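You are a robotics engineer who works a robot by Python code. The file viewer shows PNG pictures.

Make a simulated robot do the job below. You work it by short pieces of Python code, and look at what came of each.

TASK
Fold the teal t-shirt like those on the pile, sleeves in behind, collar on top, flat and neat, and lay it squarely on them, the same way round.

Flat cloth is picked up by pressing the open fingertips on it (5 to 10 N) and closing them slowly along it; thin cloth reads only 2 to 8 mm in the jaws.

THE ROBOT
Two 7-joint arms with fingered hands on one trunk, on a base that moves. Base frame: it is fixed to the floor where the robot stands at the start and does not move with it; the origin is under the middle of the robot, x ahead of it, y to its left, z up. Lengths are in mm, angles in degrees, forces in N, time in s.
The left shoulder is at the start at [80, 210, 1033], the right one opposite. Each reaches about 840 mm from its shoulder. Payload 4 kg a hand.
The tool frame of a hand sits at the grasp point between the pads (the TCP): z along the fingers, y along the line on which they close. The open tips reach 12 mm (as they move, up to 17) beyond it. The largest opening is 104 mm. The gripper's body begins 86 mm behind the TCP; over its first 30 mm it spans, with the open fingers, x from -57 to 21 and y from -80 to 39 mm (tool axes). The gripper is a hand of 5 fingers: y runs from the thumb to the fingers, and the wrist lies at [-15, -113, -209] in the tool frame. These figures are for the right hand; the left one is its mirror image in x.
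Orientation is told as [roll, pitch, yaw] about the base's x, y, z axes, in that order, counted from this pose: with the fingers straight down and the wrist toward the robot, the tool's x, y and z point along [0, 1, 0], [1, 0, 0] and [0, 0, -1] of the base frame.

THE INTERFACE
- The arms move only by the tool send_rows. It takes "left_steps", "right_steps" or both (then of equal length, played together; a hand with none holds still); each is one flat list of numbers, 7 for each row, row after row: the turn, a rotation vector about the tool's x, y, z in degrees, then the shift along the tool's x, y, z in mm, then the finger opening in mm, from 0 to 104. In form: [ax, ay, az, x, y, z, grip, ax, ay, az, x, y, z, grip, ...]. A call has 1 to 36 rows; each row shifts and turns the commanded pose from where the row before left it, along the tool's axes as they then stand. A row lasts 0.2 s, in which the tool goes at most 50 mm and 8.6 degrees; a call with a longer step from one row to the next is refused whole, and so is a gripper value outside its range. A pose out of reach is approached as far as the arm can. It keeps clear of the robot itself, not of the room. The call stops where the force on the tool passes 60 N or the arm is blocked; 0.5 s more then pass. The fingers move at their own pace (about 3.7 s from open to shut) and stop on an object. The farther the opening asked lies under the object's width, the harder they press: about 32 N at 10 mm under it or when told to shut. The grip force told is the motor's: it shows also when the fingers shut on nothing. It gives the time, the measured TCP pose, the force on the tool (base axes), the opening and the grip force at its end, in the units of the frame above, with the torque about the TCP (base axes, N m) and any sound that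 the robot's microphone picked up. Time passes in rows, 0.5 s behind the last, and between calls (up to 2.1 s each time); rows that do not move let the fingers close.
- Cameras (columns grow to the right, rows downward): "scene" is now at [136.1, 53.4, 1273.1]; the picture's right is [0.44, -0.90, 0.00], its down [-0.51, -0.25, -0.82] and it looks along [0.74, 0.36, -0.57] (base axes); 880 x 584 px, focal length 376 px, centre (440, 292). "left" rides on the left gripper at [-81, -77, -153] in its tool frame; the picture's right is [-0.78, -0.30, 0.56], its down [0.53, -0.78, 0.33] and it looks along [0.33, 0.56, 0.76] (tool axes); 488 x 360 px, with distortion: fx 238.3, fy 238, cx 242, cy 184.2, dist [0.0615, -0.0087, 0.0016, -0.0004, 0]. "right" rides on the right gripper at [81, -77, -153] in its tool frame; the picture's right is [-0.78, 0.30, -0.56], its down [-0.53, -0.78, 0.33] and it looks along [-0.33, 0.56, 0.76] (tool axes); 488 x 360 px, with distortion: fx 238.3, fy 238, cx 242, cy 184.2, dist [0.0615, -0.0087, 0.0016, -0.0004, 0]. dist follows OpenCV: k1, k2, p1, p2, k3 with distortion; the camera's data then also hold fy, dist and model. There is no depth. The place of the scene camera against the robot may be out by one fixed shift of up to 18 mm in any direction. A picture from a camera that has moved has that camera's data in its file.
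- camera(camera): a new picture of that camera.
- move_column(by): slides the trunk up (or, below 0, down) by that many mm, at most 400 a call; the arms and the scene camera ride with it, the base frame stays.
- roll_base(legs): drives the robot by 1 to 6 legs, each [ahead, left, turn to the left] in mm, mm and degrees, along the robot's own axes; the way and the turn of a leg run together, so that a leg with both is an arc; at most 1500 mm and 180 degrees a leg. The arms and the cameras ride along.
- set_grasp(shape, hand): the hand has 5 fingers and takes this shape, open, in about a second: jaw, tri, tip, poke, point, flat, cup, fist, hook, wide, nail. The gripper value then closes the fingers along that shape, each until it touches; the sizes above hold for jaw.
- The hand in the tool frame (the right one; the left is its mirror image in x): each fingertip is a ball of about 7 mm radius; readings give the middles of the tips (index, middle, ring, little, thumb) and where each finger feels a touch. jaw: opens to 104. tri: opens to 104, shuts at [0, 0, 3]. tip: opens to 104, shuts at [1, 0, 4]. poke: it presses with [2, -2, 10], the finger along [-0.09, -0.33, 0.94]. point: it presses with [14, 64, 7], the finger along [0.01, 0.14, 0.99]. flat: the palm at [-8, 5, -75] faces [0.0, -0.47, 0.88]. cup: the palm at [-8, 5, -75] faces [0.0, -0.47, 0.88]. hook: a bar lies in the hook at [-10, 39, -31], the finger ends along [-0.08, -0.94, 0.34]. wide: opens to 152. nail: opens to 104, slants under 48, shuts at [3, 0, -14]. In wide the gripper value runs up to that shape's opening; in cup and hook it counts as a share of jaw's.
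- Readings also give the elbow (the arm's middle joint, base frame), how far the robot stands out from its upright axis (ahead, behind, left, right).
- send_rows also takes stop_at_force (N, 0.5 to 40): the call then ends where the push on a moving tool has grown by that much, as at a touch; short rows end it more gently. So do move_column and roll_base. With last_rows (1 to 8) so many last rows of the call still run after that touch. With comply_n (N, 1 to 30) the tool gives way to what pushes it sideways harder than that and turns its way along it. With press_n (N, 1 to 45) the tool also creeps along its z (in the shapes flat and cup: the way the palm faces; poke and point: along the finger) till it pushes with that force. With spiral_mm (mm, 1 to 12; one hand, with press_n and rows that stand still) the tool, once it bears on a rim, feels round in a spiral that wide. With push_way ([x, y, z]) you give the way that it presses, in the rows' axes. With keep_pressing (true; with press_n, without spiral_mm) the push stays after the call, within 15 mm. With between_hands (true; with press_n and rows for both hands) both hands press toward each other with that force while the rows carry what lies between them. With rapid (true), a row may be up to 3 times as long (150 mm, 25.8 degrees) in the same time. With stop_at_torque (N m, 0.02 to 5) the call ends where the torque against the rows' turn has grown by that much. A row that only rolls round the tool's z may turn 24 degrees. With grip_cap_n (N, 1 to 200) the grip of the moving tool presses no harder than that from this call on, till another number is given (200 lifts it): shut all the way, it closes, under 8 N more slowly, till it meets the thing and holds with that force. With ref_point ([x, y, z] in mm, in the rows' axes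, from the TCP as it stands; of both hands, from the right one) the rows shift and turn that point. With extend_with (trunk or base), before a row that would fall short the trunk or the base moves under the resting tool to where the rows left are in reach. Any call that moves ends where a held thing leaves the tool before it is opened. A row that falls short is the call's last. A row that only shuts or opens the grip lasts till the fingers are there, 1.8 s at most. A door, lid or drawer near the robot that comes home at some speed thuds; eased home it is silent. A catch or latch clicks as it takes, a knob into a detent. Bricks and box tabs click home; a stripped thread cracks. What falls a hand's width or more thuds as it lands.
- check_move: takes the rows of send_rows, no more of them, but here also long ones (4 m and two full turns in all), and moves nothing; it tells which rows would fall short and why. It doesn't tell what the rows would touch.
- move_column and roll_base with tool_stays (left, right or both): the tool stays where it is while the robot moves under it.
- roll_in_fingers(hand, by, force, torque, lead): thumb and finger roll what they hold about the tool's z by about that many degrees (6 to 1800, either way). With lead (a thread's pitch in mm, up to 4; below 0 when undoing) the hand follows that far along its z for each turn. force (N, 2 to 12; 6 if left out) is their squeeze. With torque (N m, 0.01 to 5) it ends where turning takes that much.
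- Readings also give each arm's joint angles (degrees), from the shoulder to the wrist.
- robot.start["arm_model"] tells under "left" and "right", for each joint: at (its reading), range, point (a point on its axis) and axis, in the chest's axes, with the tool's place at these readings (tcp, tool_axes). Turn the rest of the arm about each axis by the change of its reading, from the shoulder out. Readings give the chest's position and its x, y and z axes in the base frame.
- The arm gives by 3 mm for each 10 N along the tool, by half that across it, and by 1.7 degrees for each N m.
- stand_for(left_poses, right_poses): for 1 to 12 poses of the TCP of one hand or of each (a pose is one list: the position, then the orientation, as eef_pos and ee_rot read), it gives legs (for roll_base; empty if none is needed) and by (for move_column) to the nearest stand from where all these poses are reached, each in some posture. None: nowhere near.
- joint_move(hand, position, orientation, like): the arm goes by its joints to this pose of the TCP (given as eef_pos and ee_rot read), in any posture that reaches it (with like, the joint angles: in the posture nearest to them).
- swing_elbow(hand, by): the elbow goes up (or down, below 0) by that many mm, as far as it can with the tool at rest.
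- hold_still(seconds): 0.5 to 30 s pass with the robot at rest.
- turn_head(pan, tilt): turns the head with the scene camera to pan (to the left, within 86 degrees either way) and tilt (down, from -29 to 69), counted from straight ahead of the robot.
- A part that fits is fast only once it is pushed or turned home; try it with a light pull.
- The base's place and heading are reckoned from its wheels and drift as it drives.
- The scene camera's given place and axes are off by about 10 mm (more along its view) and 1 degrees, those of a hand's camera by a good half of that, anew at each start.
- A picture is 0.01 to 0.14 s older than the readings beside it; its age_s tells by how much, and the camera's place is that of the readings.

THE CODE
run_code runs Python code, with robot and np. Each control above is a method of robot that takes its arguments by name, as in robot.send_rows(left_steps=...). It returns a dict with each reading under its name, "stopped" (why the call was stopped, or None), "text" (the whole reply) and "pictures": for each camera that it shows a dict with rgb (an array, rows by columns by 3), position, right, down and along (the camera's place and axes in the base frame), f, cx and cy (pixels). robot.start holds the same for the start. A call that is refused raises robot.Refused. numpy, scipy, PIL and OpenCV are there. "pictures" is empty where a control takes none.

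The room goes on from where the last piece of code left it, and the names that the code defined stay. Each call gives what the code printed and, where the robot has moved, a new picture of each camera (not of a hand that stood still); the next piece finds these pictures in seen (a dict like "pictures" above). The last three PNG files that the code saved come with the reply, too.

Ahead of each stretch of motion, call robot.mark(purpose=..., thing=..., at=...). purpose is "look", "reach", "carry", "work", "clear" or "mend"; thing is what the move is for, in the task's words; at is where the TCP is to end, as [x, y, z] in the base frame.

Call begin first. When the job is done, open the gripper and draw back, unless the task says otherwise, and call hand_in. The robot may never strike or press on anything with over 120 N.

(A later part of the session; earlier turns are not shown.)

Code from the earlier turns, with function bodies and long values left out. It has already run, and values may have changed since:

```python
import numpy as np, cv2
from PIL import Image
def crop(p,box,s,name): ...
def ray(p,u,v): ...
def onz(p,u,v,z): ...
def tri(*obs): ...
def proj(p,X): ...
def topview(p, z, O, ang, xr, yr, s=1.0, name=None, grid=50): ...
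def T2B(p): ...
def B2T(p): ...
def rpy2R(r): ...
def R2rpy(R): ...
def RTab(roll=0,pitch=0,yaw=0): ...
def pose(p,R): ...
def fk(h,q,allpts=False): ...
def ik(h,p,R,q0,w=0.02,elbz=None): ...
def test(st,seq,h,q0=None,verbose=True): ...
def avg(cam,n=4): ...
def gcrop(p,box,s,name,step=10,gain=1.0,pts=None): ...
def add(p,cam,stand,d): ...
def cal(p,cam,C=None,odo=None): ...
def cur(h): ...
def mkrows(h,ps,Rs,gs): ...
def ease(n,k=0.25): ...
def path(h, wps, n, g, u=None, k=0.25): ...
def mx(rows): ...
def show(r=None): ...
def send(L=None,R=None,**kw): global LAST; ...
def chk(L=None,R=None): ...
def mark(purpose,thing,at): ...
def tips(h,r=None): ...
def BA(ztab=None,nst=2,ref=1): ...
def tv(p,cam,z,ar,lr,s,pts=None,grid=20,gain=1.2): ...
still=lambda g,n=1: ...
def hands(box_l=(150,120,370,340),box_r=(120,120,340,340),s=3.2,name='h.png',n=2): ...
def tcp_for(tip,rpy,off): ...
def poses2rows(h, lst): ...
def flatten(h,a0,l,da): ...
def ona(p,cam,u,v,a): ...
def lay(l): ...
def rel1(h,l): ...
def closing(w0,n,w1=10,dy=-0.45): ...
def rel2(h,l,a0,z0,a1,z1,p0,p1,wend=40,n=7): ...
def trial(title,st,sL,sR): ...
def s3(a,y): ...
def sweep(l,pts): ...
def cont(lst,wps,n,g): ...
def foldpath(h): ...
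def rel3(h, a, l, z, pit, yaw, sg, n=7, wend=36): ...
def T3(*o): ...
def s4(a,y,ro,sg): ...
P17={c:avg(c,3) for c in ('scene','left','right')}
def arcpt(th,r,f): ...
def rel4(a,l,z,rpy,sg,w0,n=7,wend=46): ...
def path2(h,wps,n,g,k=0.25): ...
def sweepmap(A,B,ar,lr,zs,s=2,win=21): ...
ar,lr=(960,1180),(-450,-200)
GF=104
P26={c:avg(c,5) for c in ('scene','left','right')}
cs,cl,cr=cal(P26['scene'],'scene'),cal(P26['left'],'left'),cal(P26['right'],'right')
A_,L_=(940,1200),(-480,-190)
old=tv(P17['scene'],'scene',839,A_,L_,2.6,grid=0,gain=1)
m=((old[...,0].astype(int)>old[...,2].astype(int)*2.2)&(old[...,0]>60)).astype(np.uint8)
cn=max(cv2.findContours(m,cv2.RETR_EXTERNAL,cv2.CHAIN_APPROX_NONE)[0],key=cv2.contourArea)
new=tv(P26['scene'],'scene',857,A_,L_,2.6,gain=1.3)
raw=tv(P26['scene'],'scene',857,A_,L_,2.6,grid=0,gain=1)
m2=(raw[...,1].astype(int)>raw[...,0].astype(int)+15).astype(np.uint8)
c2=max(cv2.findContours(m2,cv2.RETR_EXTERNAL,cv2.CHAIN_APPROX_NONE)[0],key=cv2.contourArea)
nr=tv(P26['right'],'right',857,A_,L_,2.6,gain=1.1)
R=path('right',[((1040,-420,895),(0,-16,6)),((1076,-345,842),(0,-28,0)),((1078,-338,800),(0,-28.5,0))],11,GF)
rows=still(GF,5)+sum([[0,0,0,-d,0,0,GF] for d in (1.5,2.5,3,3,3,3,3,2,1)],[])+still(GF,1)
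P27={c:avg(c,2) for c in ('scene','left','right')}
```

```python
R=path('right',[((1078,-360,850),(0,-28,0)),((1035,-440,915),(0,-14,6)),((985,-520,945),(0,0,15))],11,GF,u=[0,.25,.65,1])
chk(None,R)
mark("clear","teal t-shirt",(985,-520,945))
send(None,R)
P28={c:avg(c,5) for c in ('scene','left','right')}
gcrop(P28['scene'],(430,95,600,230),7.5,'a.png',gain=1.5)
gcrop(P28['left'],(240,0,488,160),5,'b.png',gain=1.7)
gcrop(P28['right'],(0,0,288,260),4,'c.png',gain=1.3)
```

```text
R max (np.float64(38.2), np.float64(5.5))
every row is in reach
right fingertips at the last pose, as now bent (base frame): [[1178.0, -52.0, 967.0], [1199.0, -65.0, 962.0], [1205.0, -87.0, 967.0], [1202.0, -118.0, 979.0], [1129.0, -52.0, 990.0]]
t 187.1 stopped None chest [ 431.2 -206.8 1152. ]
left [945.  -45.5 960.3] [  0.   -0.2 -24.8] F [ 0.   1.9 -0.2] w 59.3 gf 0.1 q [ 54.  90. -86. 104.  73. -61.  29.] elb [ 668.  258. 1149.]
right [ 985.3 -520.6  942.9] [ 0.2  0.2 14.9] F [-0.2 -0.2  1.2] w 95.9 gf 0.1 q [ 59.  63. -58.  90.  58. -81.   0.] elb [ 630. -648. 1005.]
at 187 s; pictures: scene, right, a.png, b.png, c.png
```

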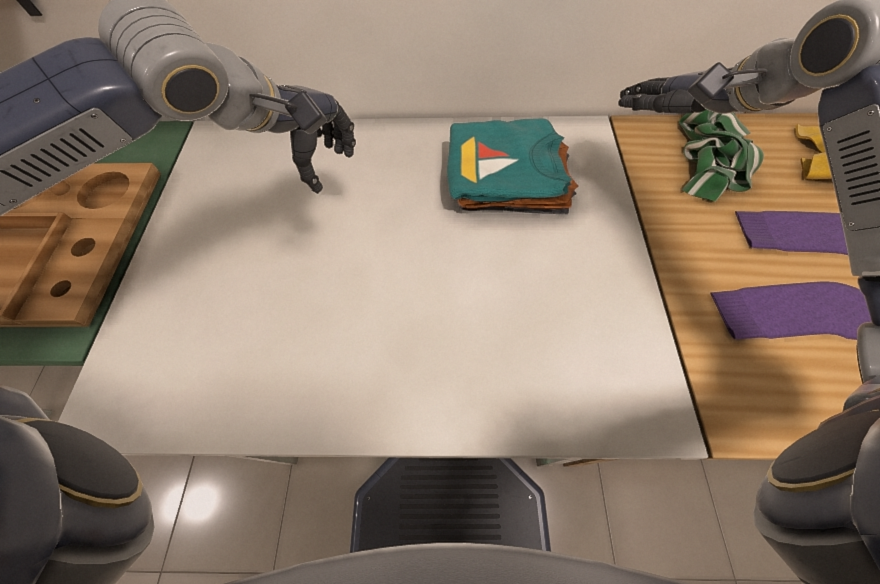

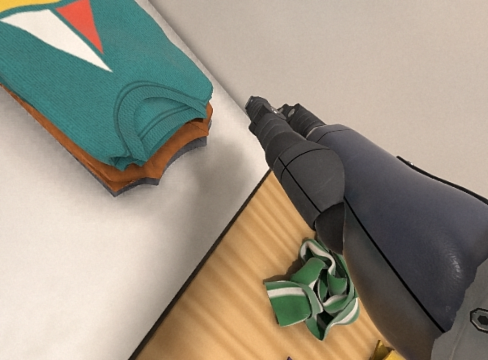

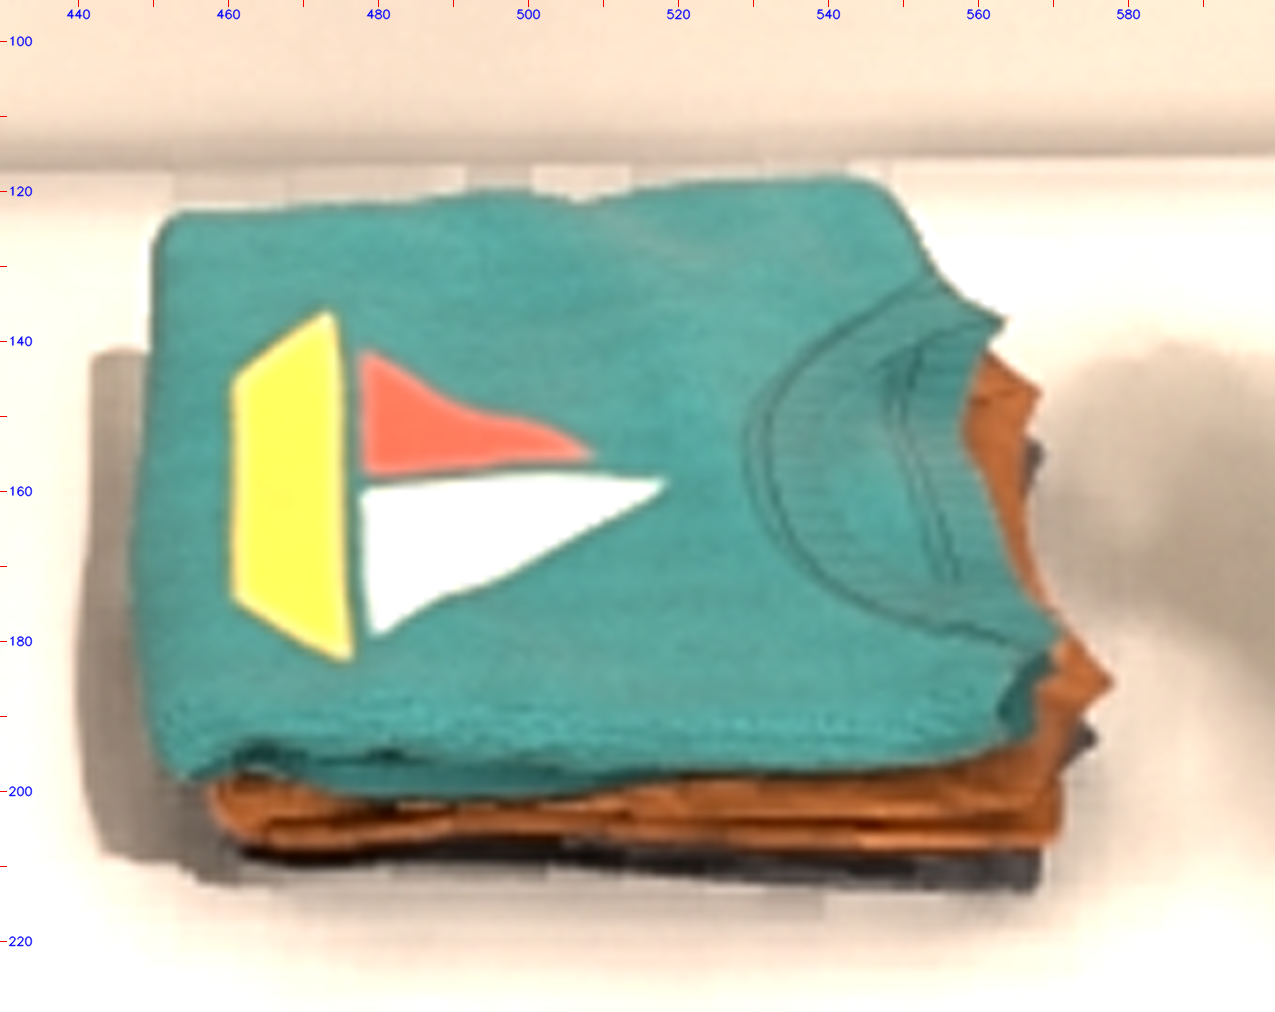

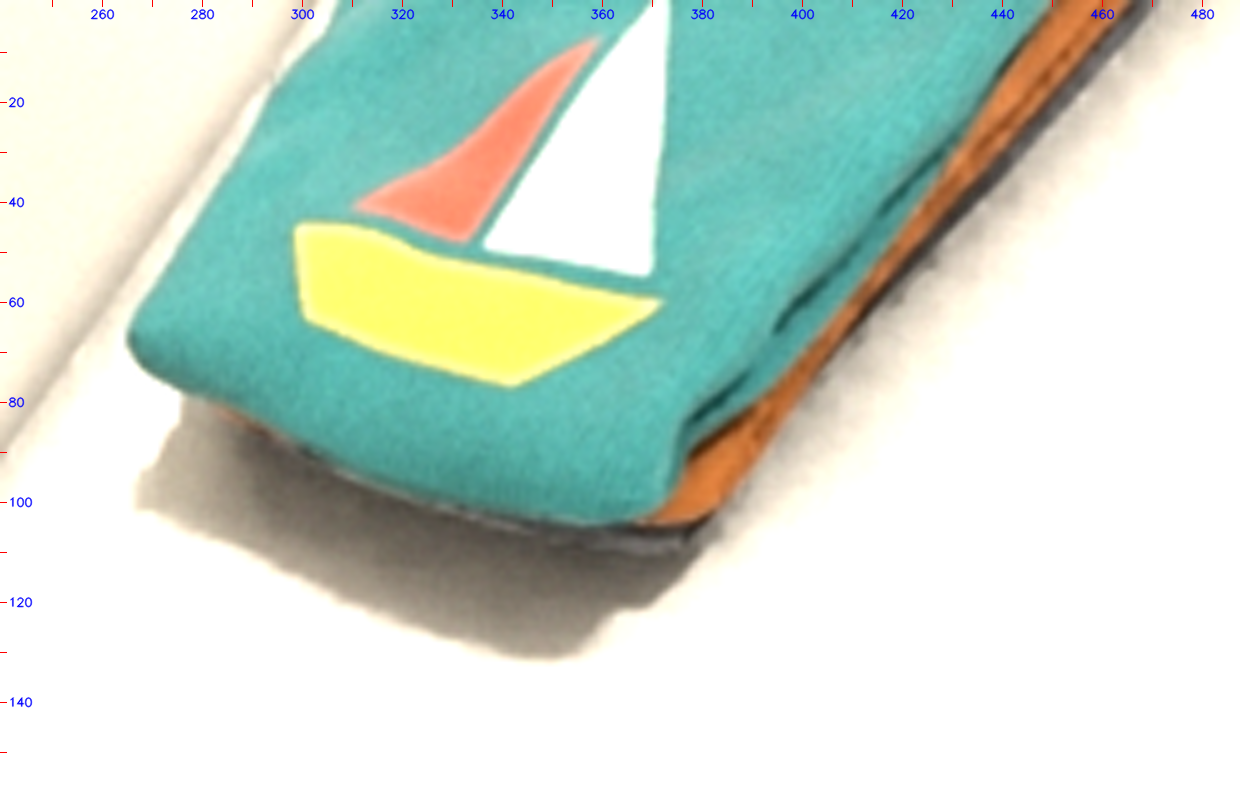

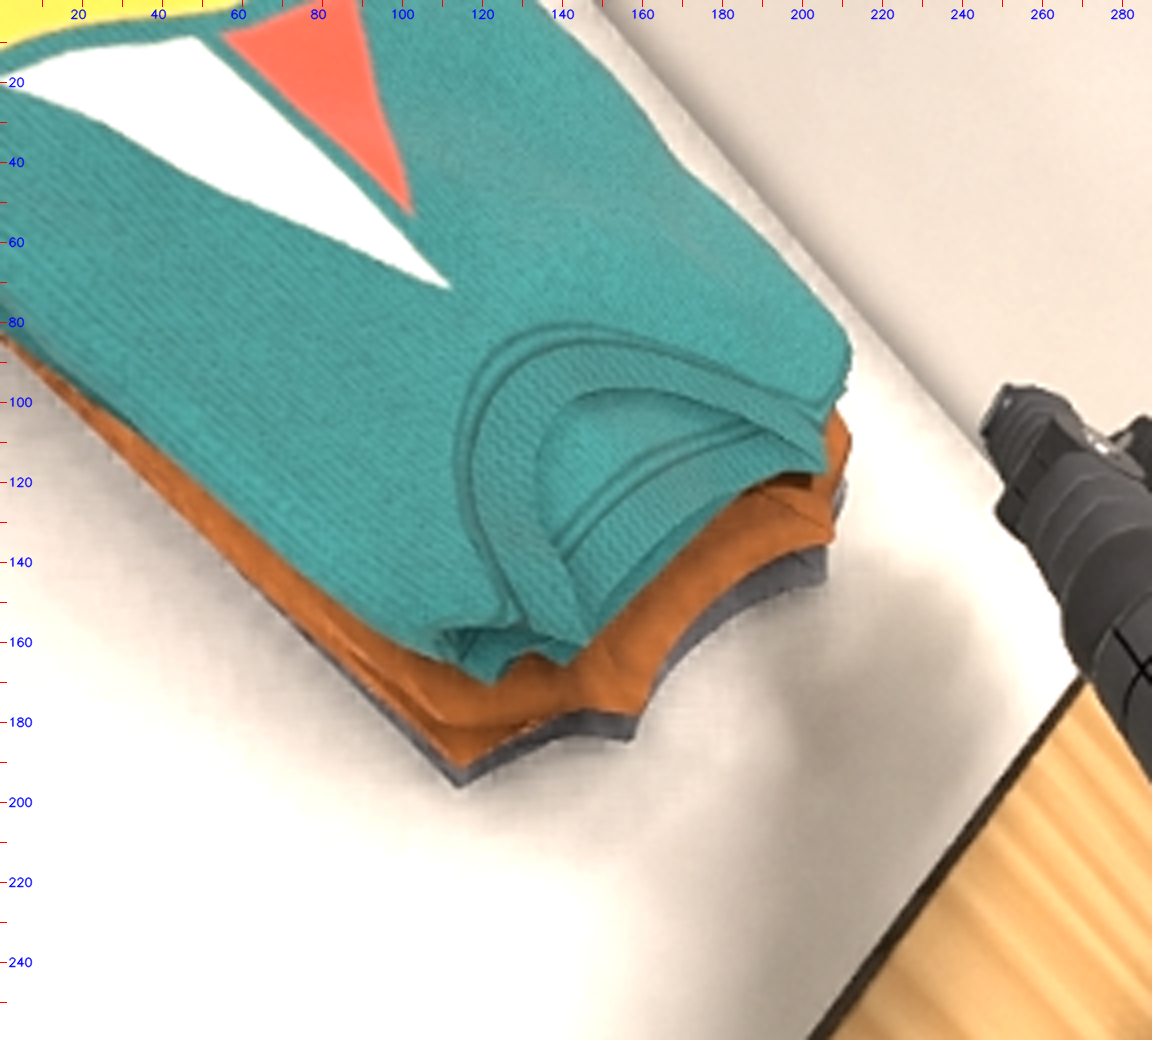

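```python
from PIL import Image
ims=[]
for c in ["scene","left","right"]:
    r=robot.camera(camera=c)
    p=r["pictures"][c]
    im=Image.fromarray(np.asarray(p["rgb"]).astype(np.uint8))
    im=im.resize((im.width*2,im.height*2),Image.LANCZOS)
    im.save(f"/tmp/fin_{c}.png")
print(r["text"][:1500])
print(cur("left"),cur("right"))
```

```text
taken
(array([945. , -45.5, 960.3]), array([[ 0.4,  0.9,  0. ],
       [ 0.9, -0.4, -0. ],
       [ 0. ,  0. , -1. ]])) (array([ 985.3, -520.6,  942.9]), array([[-0.3,  1. , -0. ],
       [ 1. ,  0.3,  0. ],
       [ 0. , -0. , -1. ]]))
at 187 s; pictures: fin_scene.png, fin_left.png, fin_right.png
```

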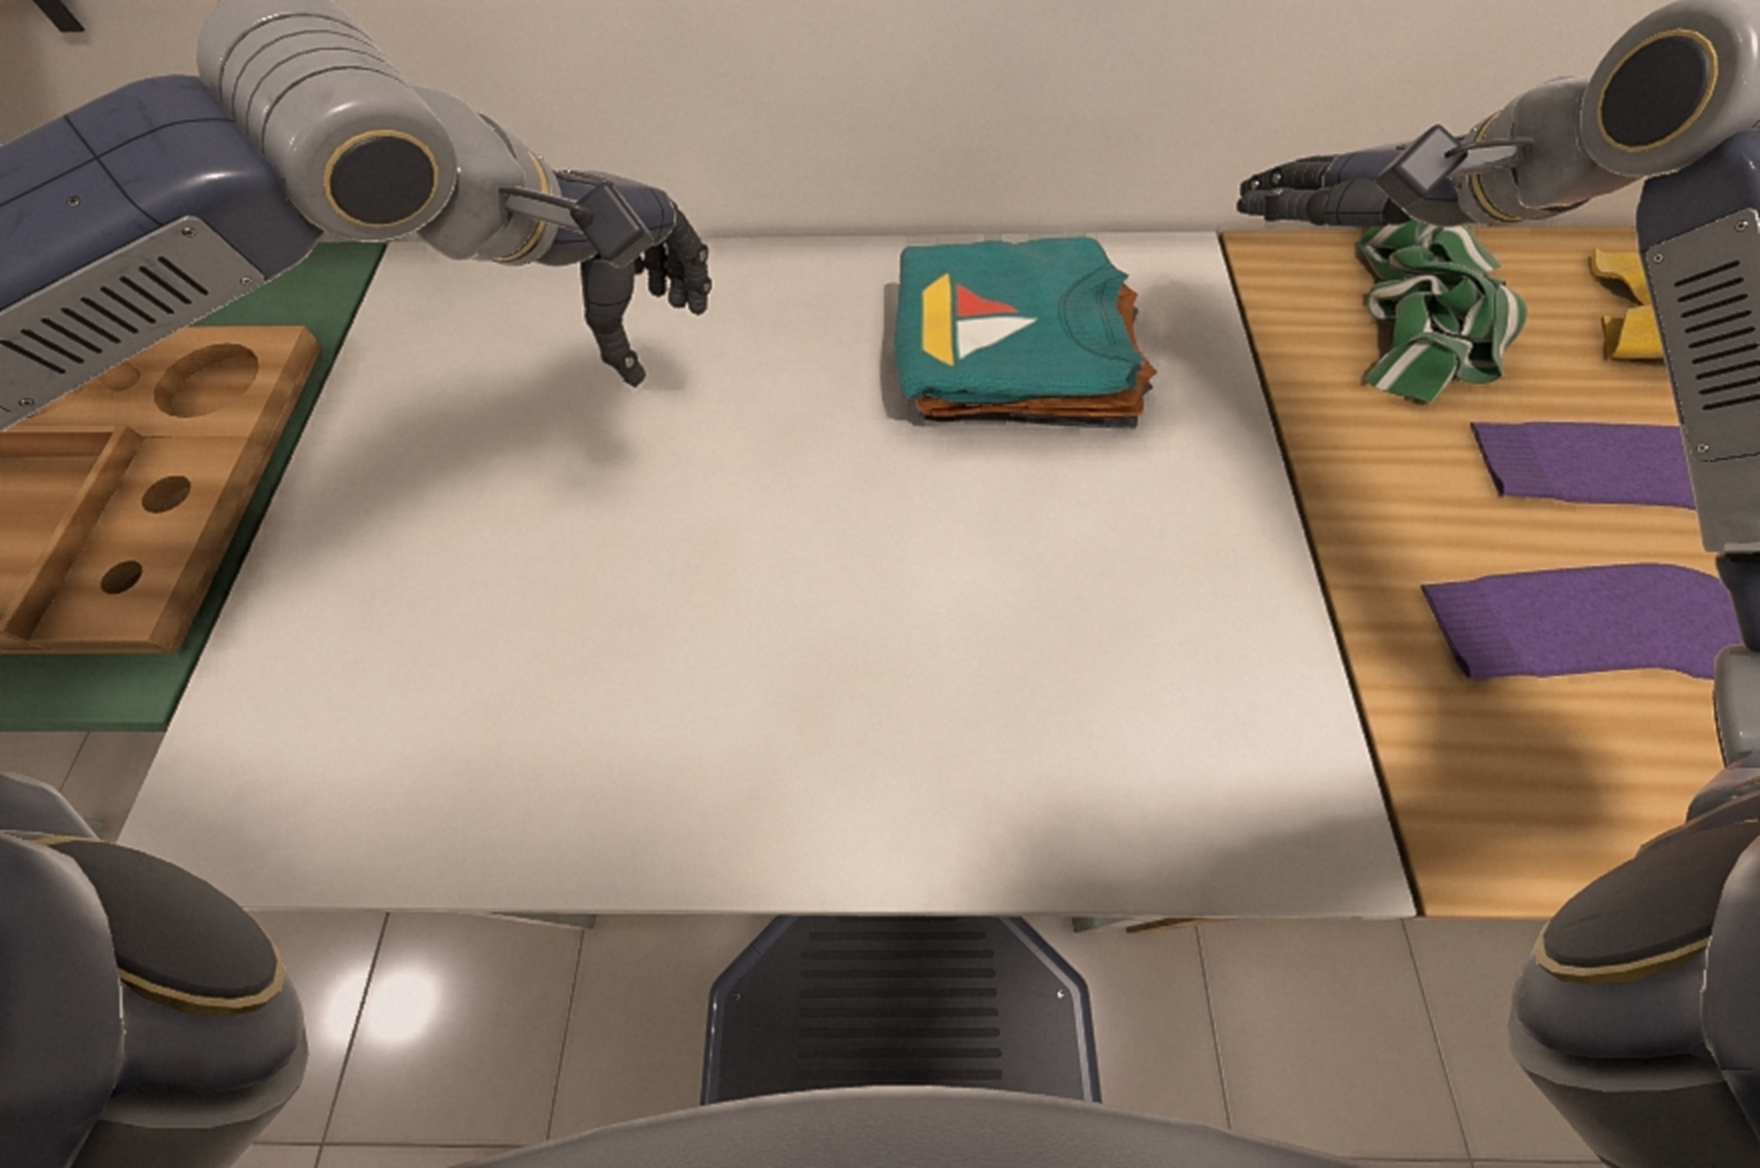

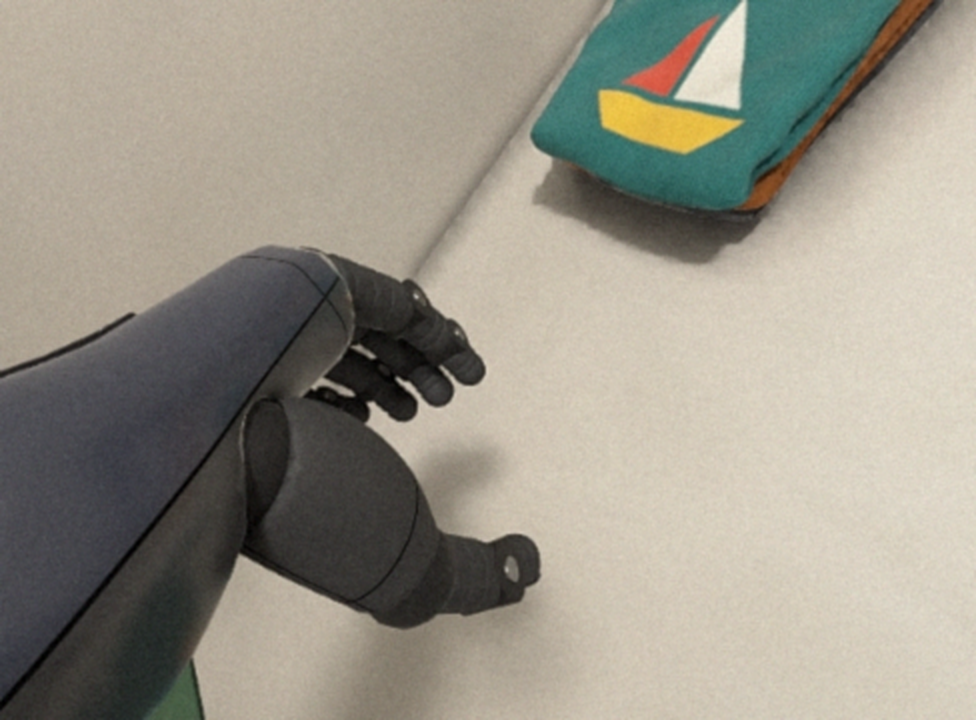

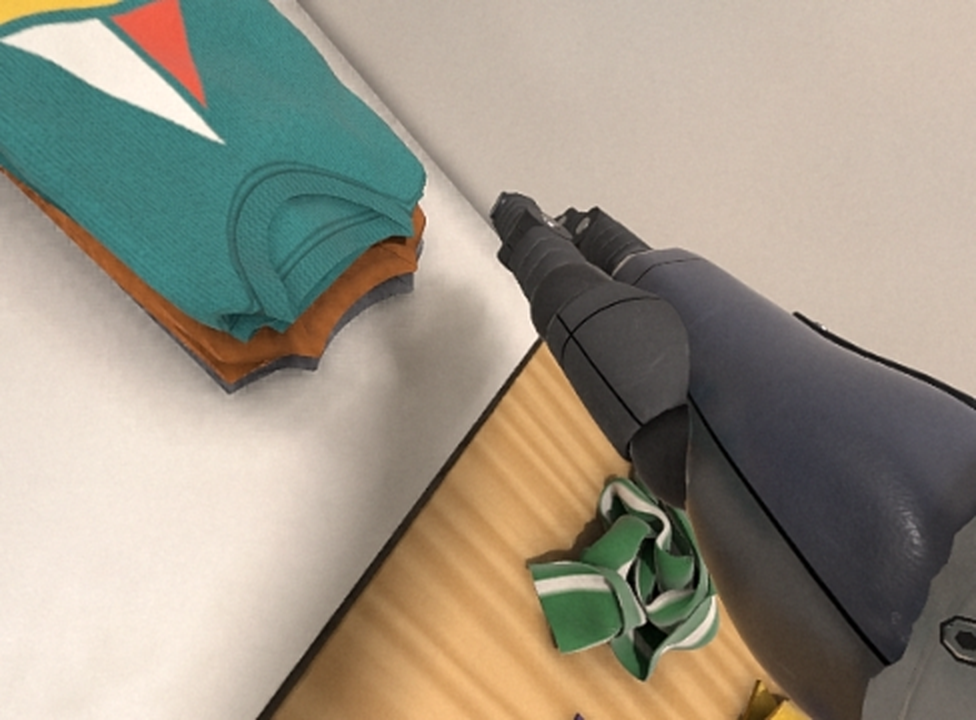

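```python
print(cur("left")[0],cur("right")[0])
Lr=path("left",[((885,-15,1000),(0,0,-25))],5,104)
Rr=path("right",[((900,-530,1000),(0,0,15))],5,GF)
print(np.round(np.array(Lr).reshape(-1,7),1)); print(np.round(np.array(Rr).reshape(-1,7),1))
print(chk(Lr,Rr))
```

```text
[945.  -45.5 960.3] [ 985.3 -520.6  942.9]
[[  0.   -0.    0.    0.3  -8.3  -4.9 104. ]
 [  0.1  -0.    0.1   0.6 -16.9 -10.  104. ]
 [  0.1  -0.    0.1   0.6 -16.9 -10.  104. ]
 [  0.1  -0.    0.1   0.6 -16.9 -10.  104. ]
 [  0.   -0.    0.    0.3  -8.3  -4.9 104. ]]
[[ -0.   -0.   -0.    1.6 -10.5  -7.  104. ]
 [ -0.1  -0.1  -0.    3.3 -21.4 -14.3 104. ]
 [ -0.1  -0.1  -0.    3.3 -21.4 -14.3 104. ]
 [ -0.1  -0.1  -0.    3.3 -21.3 -14.3 104. ]
 [ -0.   -0.   -0.    1.6 -10.4  -7.  104. ]]
L max (np.float64(19.6), np.float64(0.1))
R max (np.float64(25.9), np.float64(0.1))
every row is in reach
left fingertips at the last pose, as now bent (base frame): [[864.0, 306.0, 996.0], [865.0, 323.0, 996.0], [867.0, 340.0, 1000.0], [870.0, 355.0, 1012.0], [789.0, 316.0, 997.0]]
right fingertips at the last pose, as now bent (base frame): [[1102.0, -93.0, 1025.0], [1123.0, -105.0, 1019.0], [1129.0, -127.0, 1024.0], [1125.0, -158.0, 1036.0], [1052.0, -93.0, 1047.0]]
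None
at 187 s; pictures: scene
```

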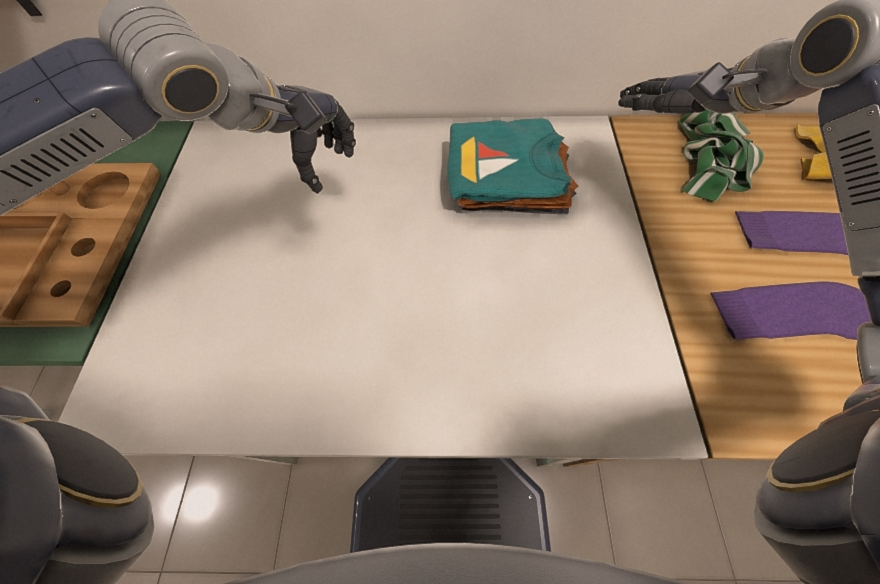

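```python
mark("clear","teal t-shirt",(900,-530,1000))
r=send(Lr,Rr)
print(r["stopped"] if isinstance(r,dict) else r)
print(cur("left")[0],cur("right")[0])
p=robot.camera(camera="scene")["pictures"]["scene"]
im=Image.fromarray(np.asarray(p["rgb"]).astype(np.uint8)).crop((400,90,630,240)).resize((1150,750),Image.LANCZOS)
im.save("/tmp/fin_crop.png")
```

```text
t 189.3 stopped None chest [ 430.6 -206.7 1152.3]
left [ 884.4  -14.  1000.5] [  0.   -0.3 -24.8] F [ 0.9 -0.7  0.4] w 95.9 gf 0.0 q [ 67.  93. -78. 116.  81. -66.  27.] elb [ 608.  286. 1162.]
right [ 899.4 -529.9  999.8] [-0.3  0.2 14.9] F [ 1.3 -1.3  1.4] w 95.9 gf 0.0 q [ 69.  65. -53. 106.  66. -93.   4.] elb [ 588. -671. 1013.]
None
[ 884.4  -14.  1000.5] [ 899.4 -529.9  999.8]
at 190 s; pictures: scene, right, left, fin_crop.png
```

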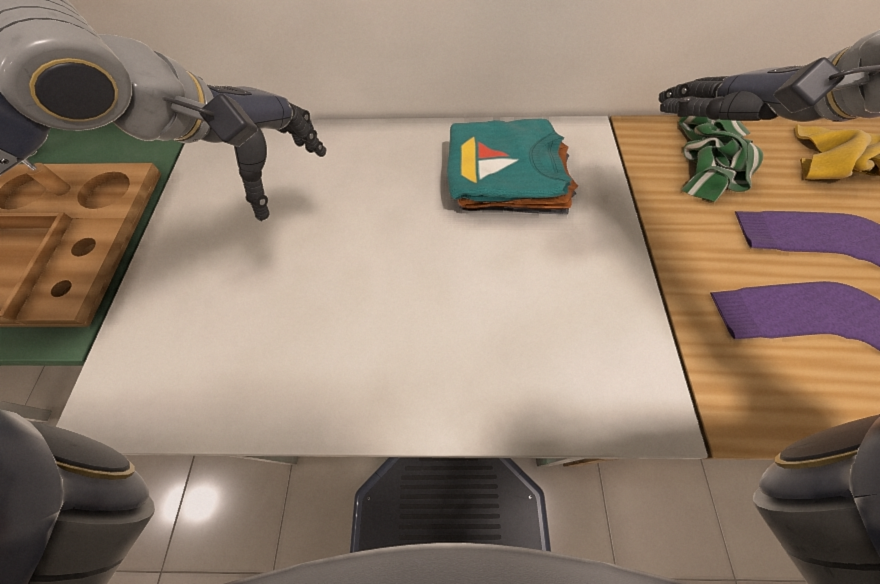

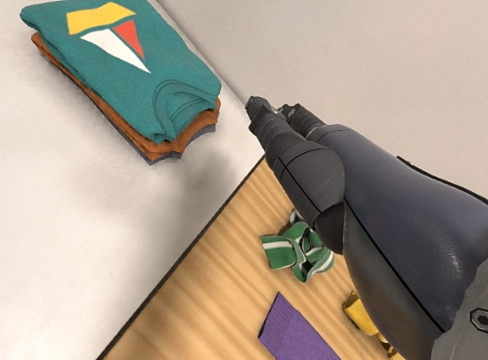

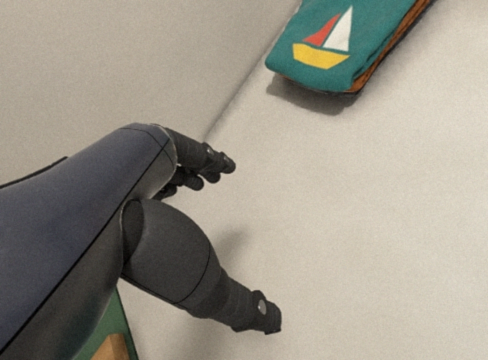

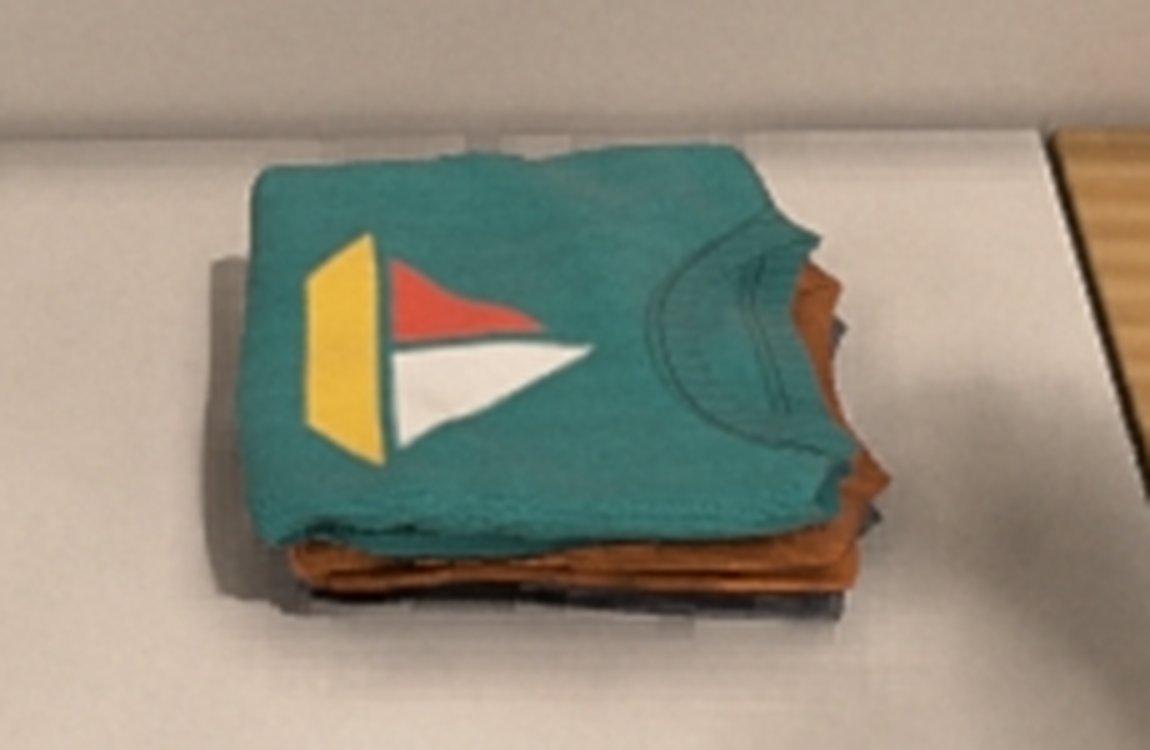

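Request:
hand_in()

```text
Handed in.
```

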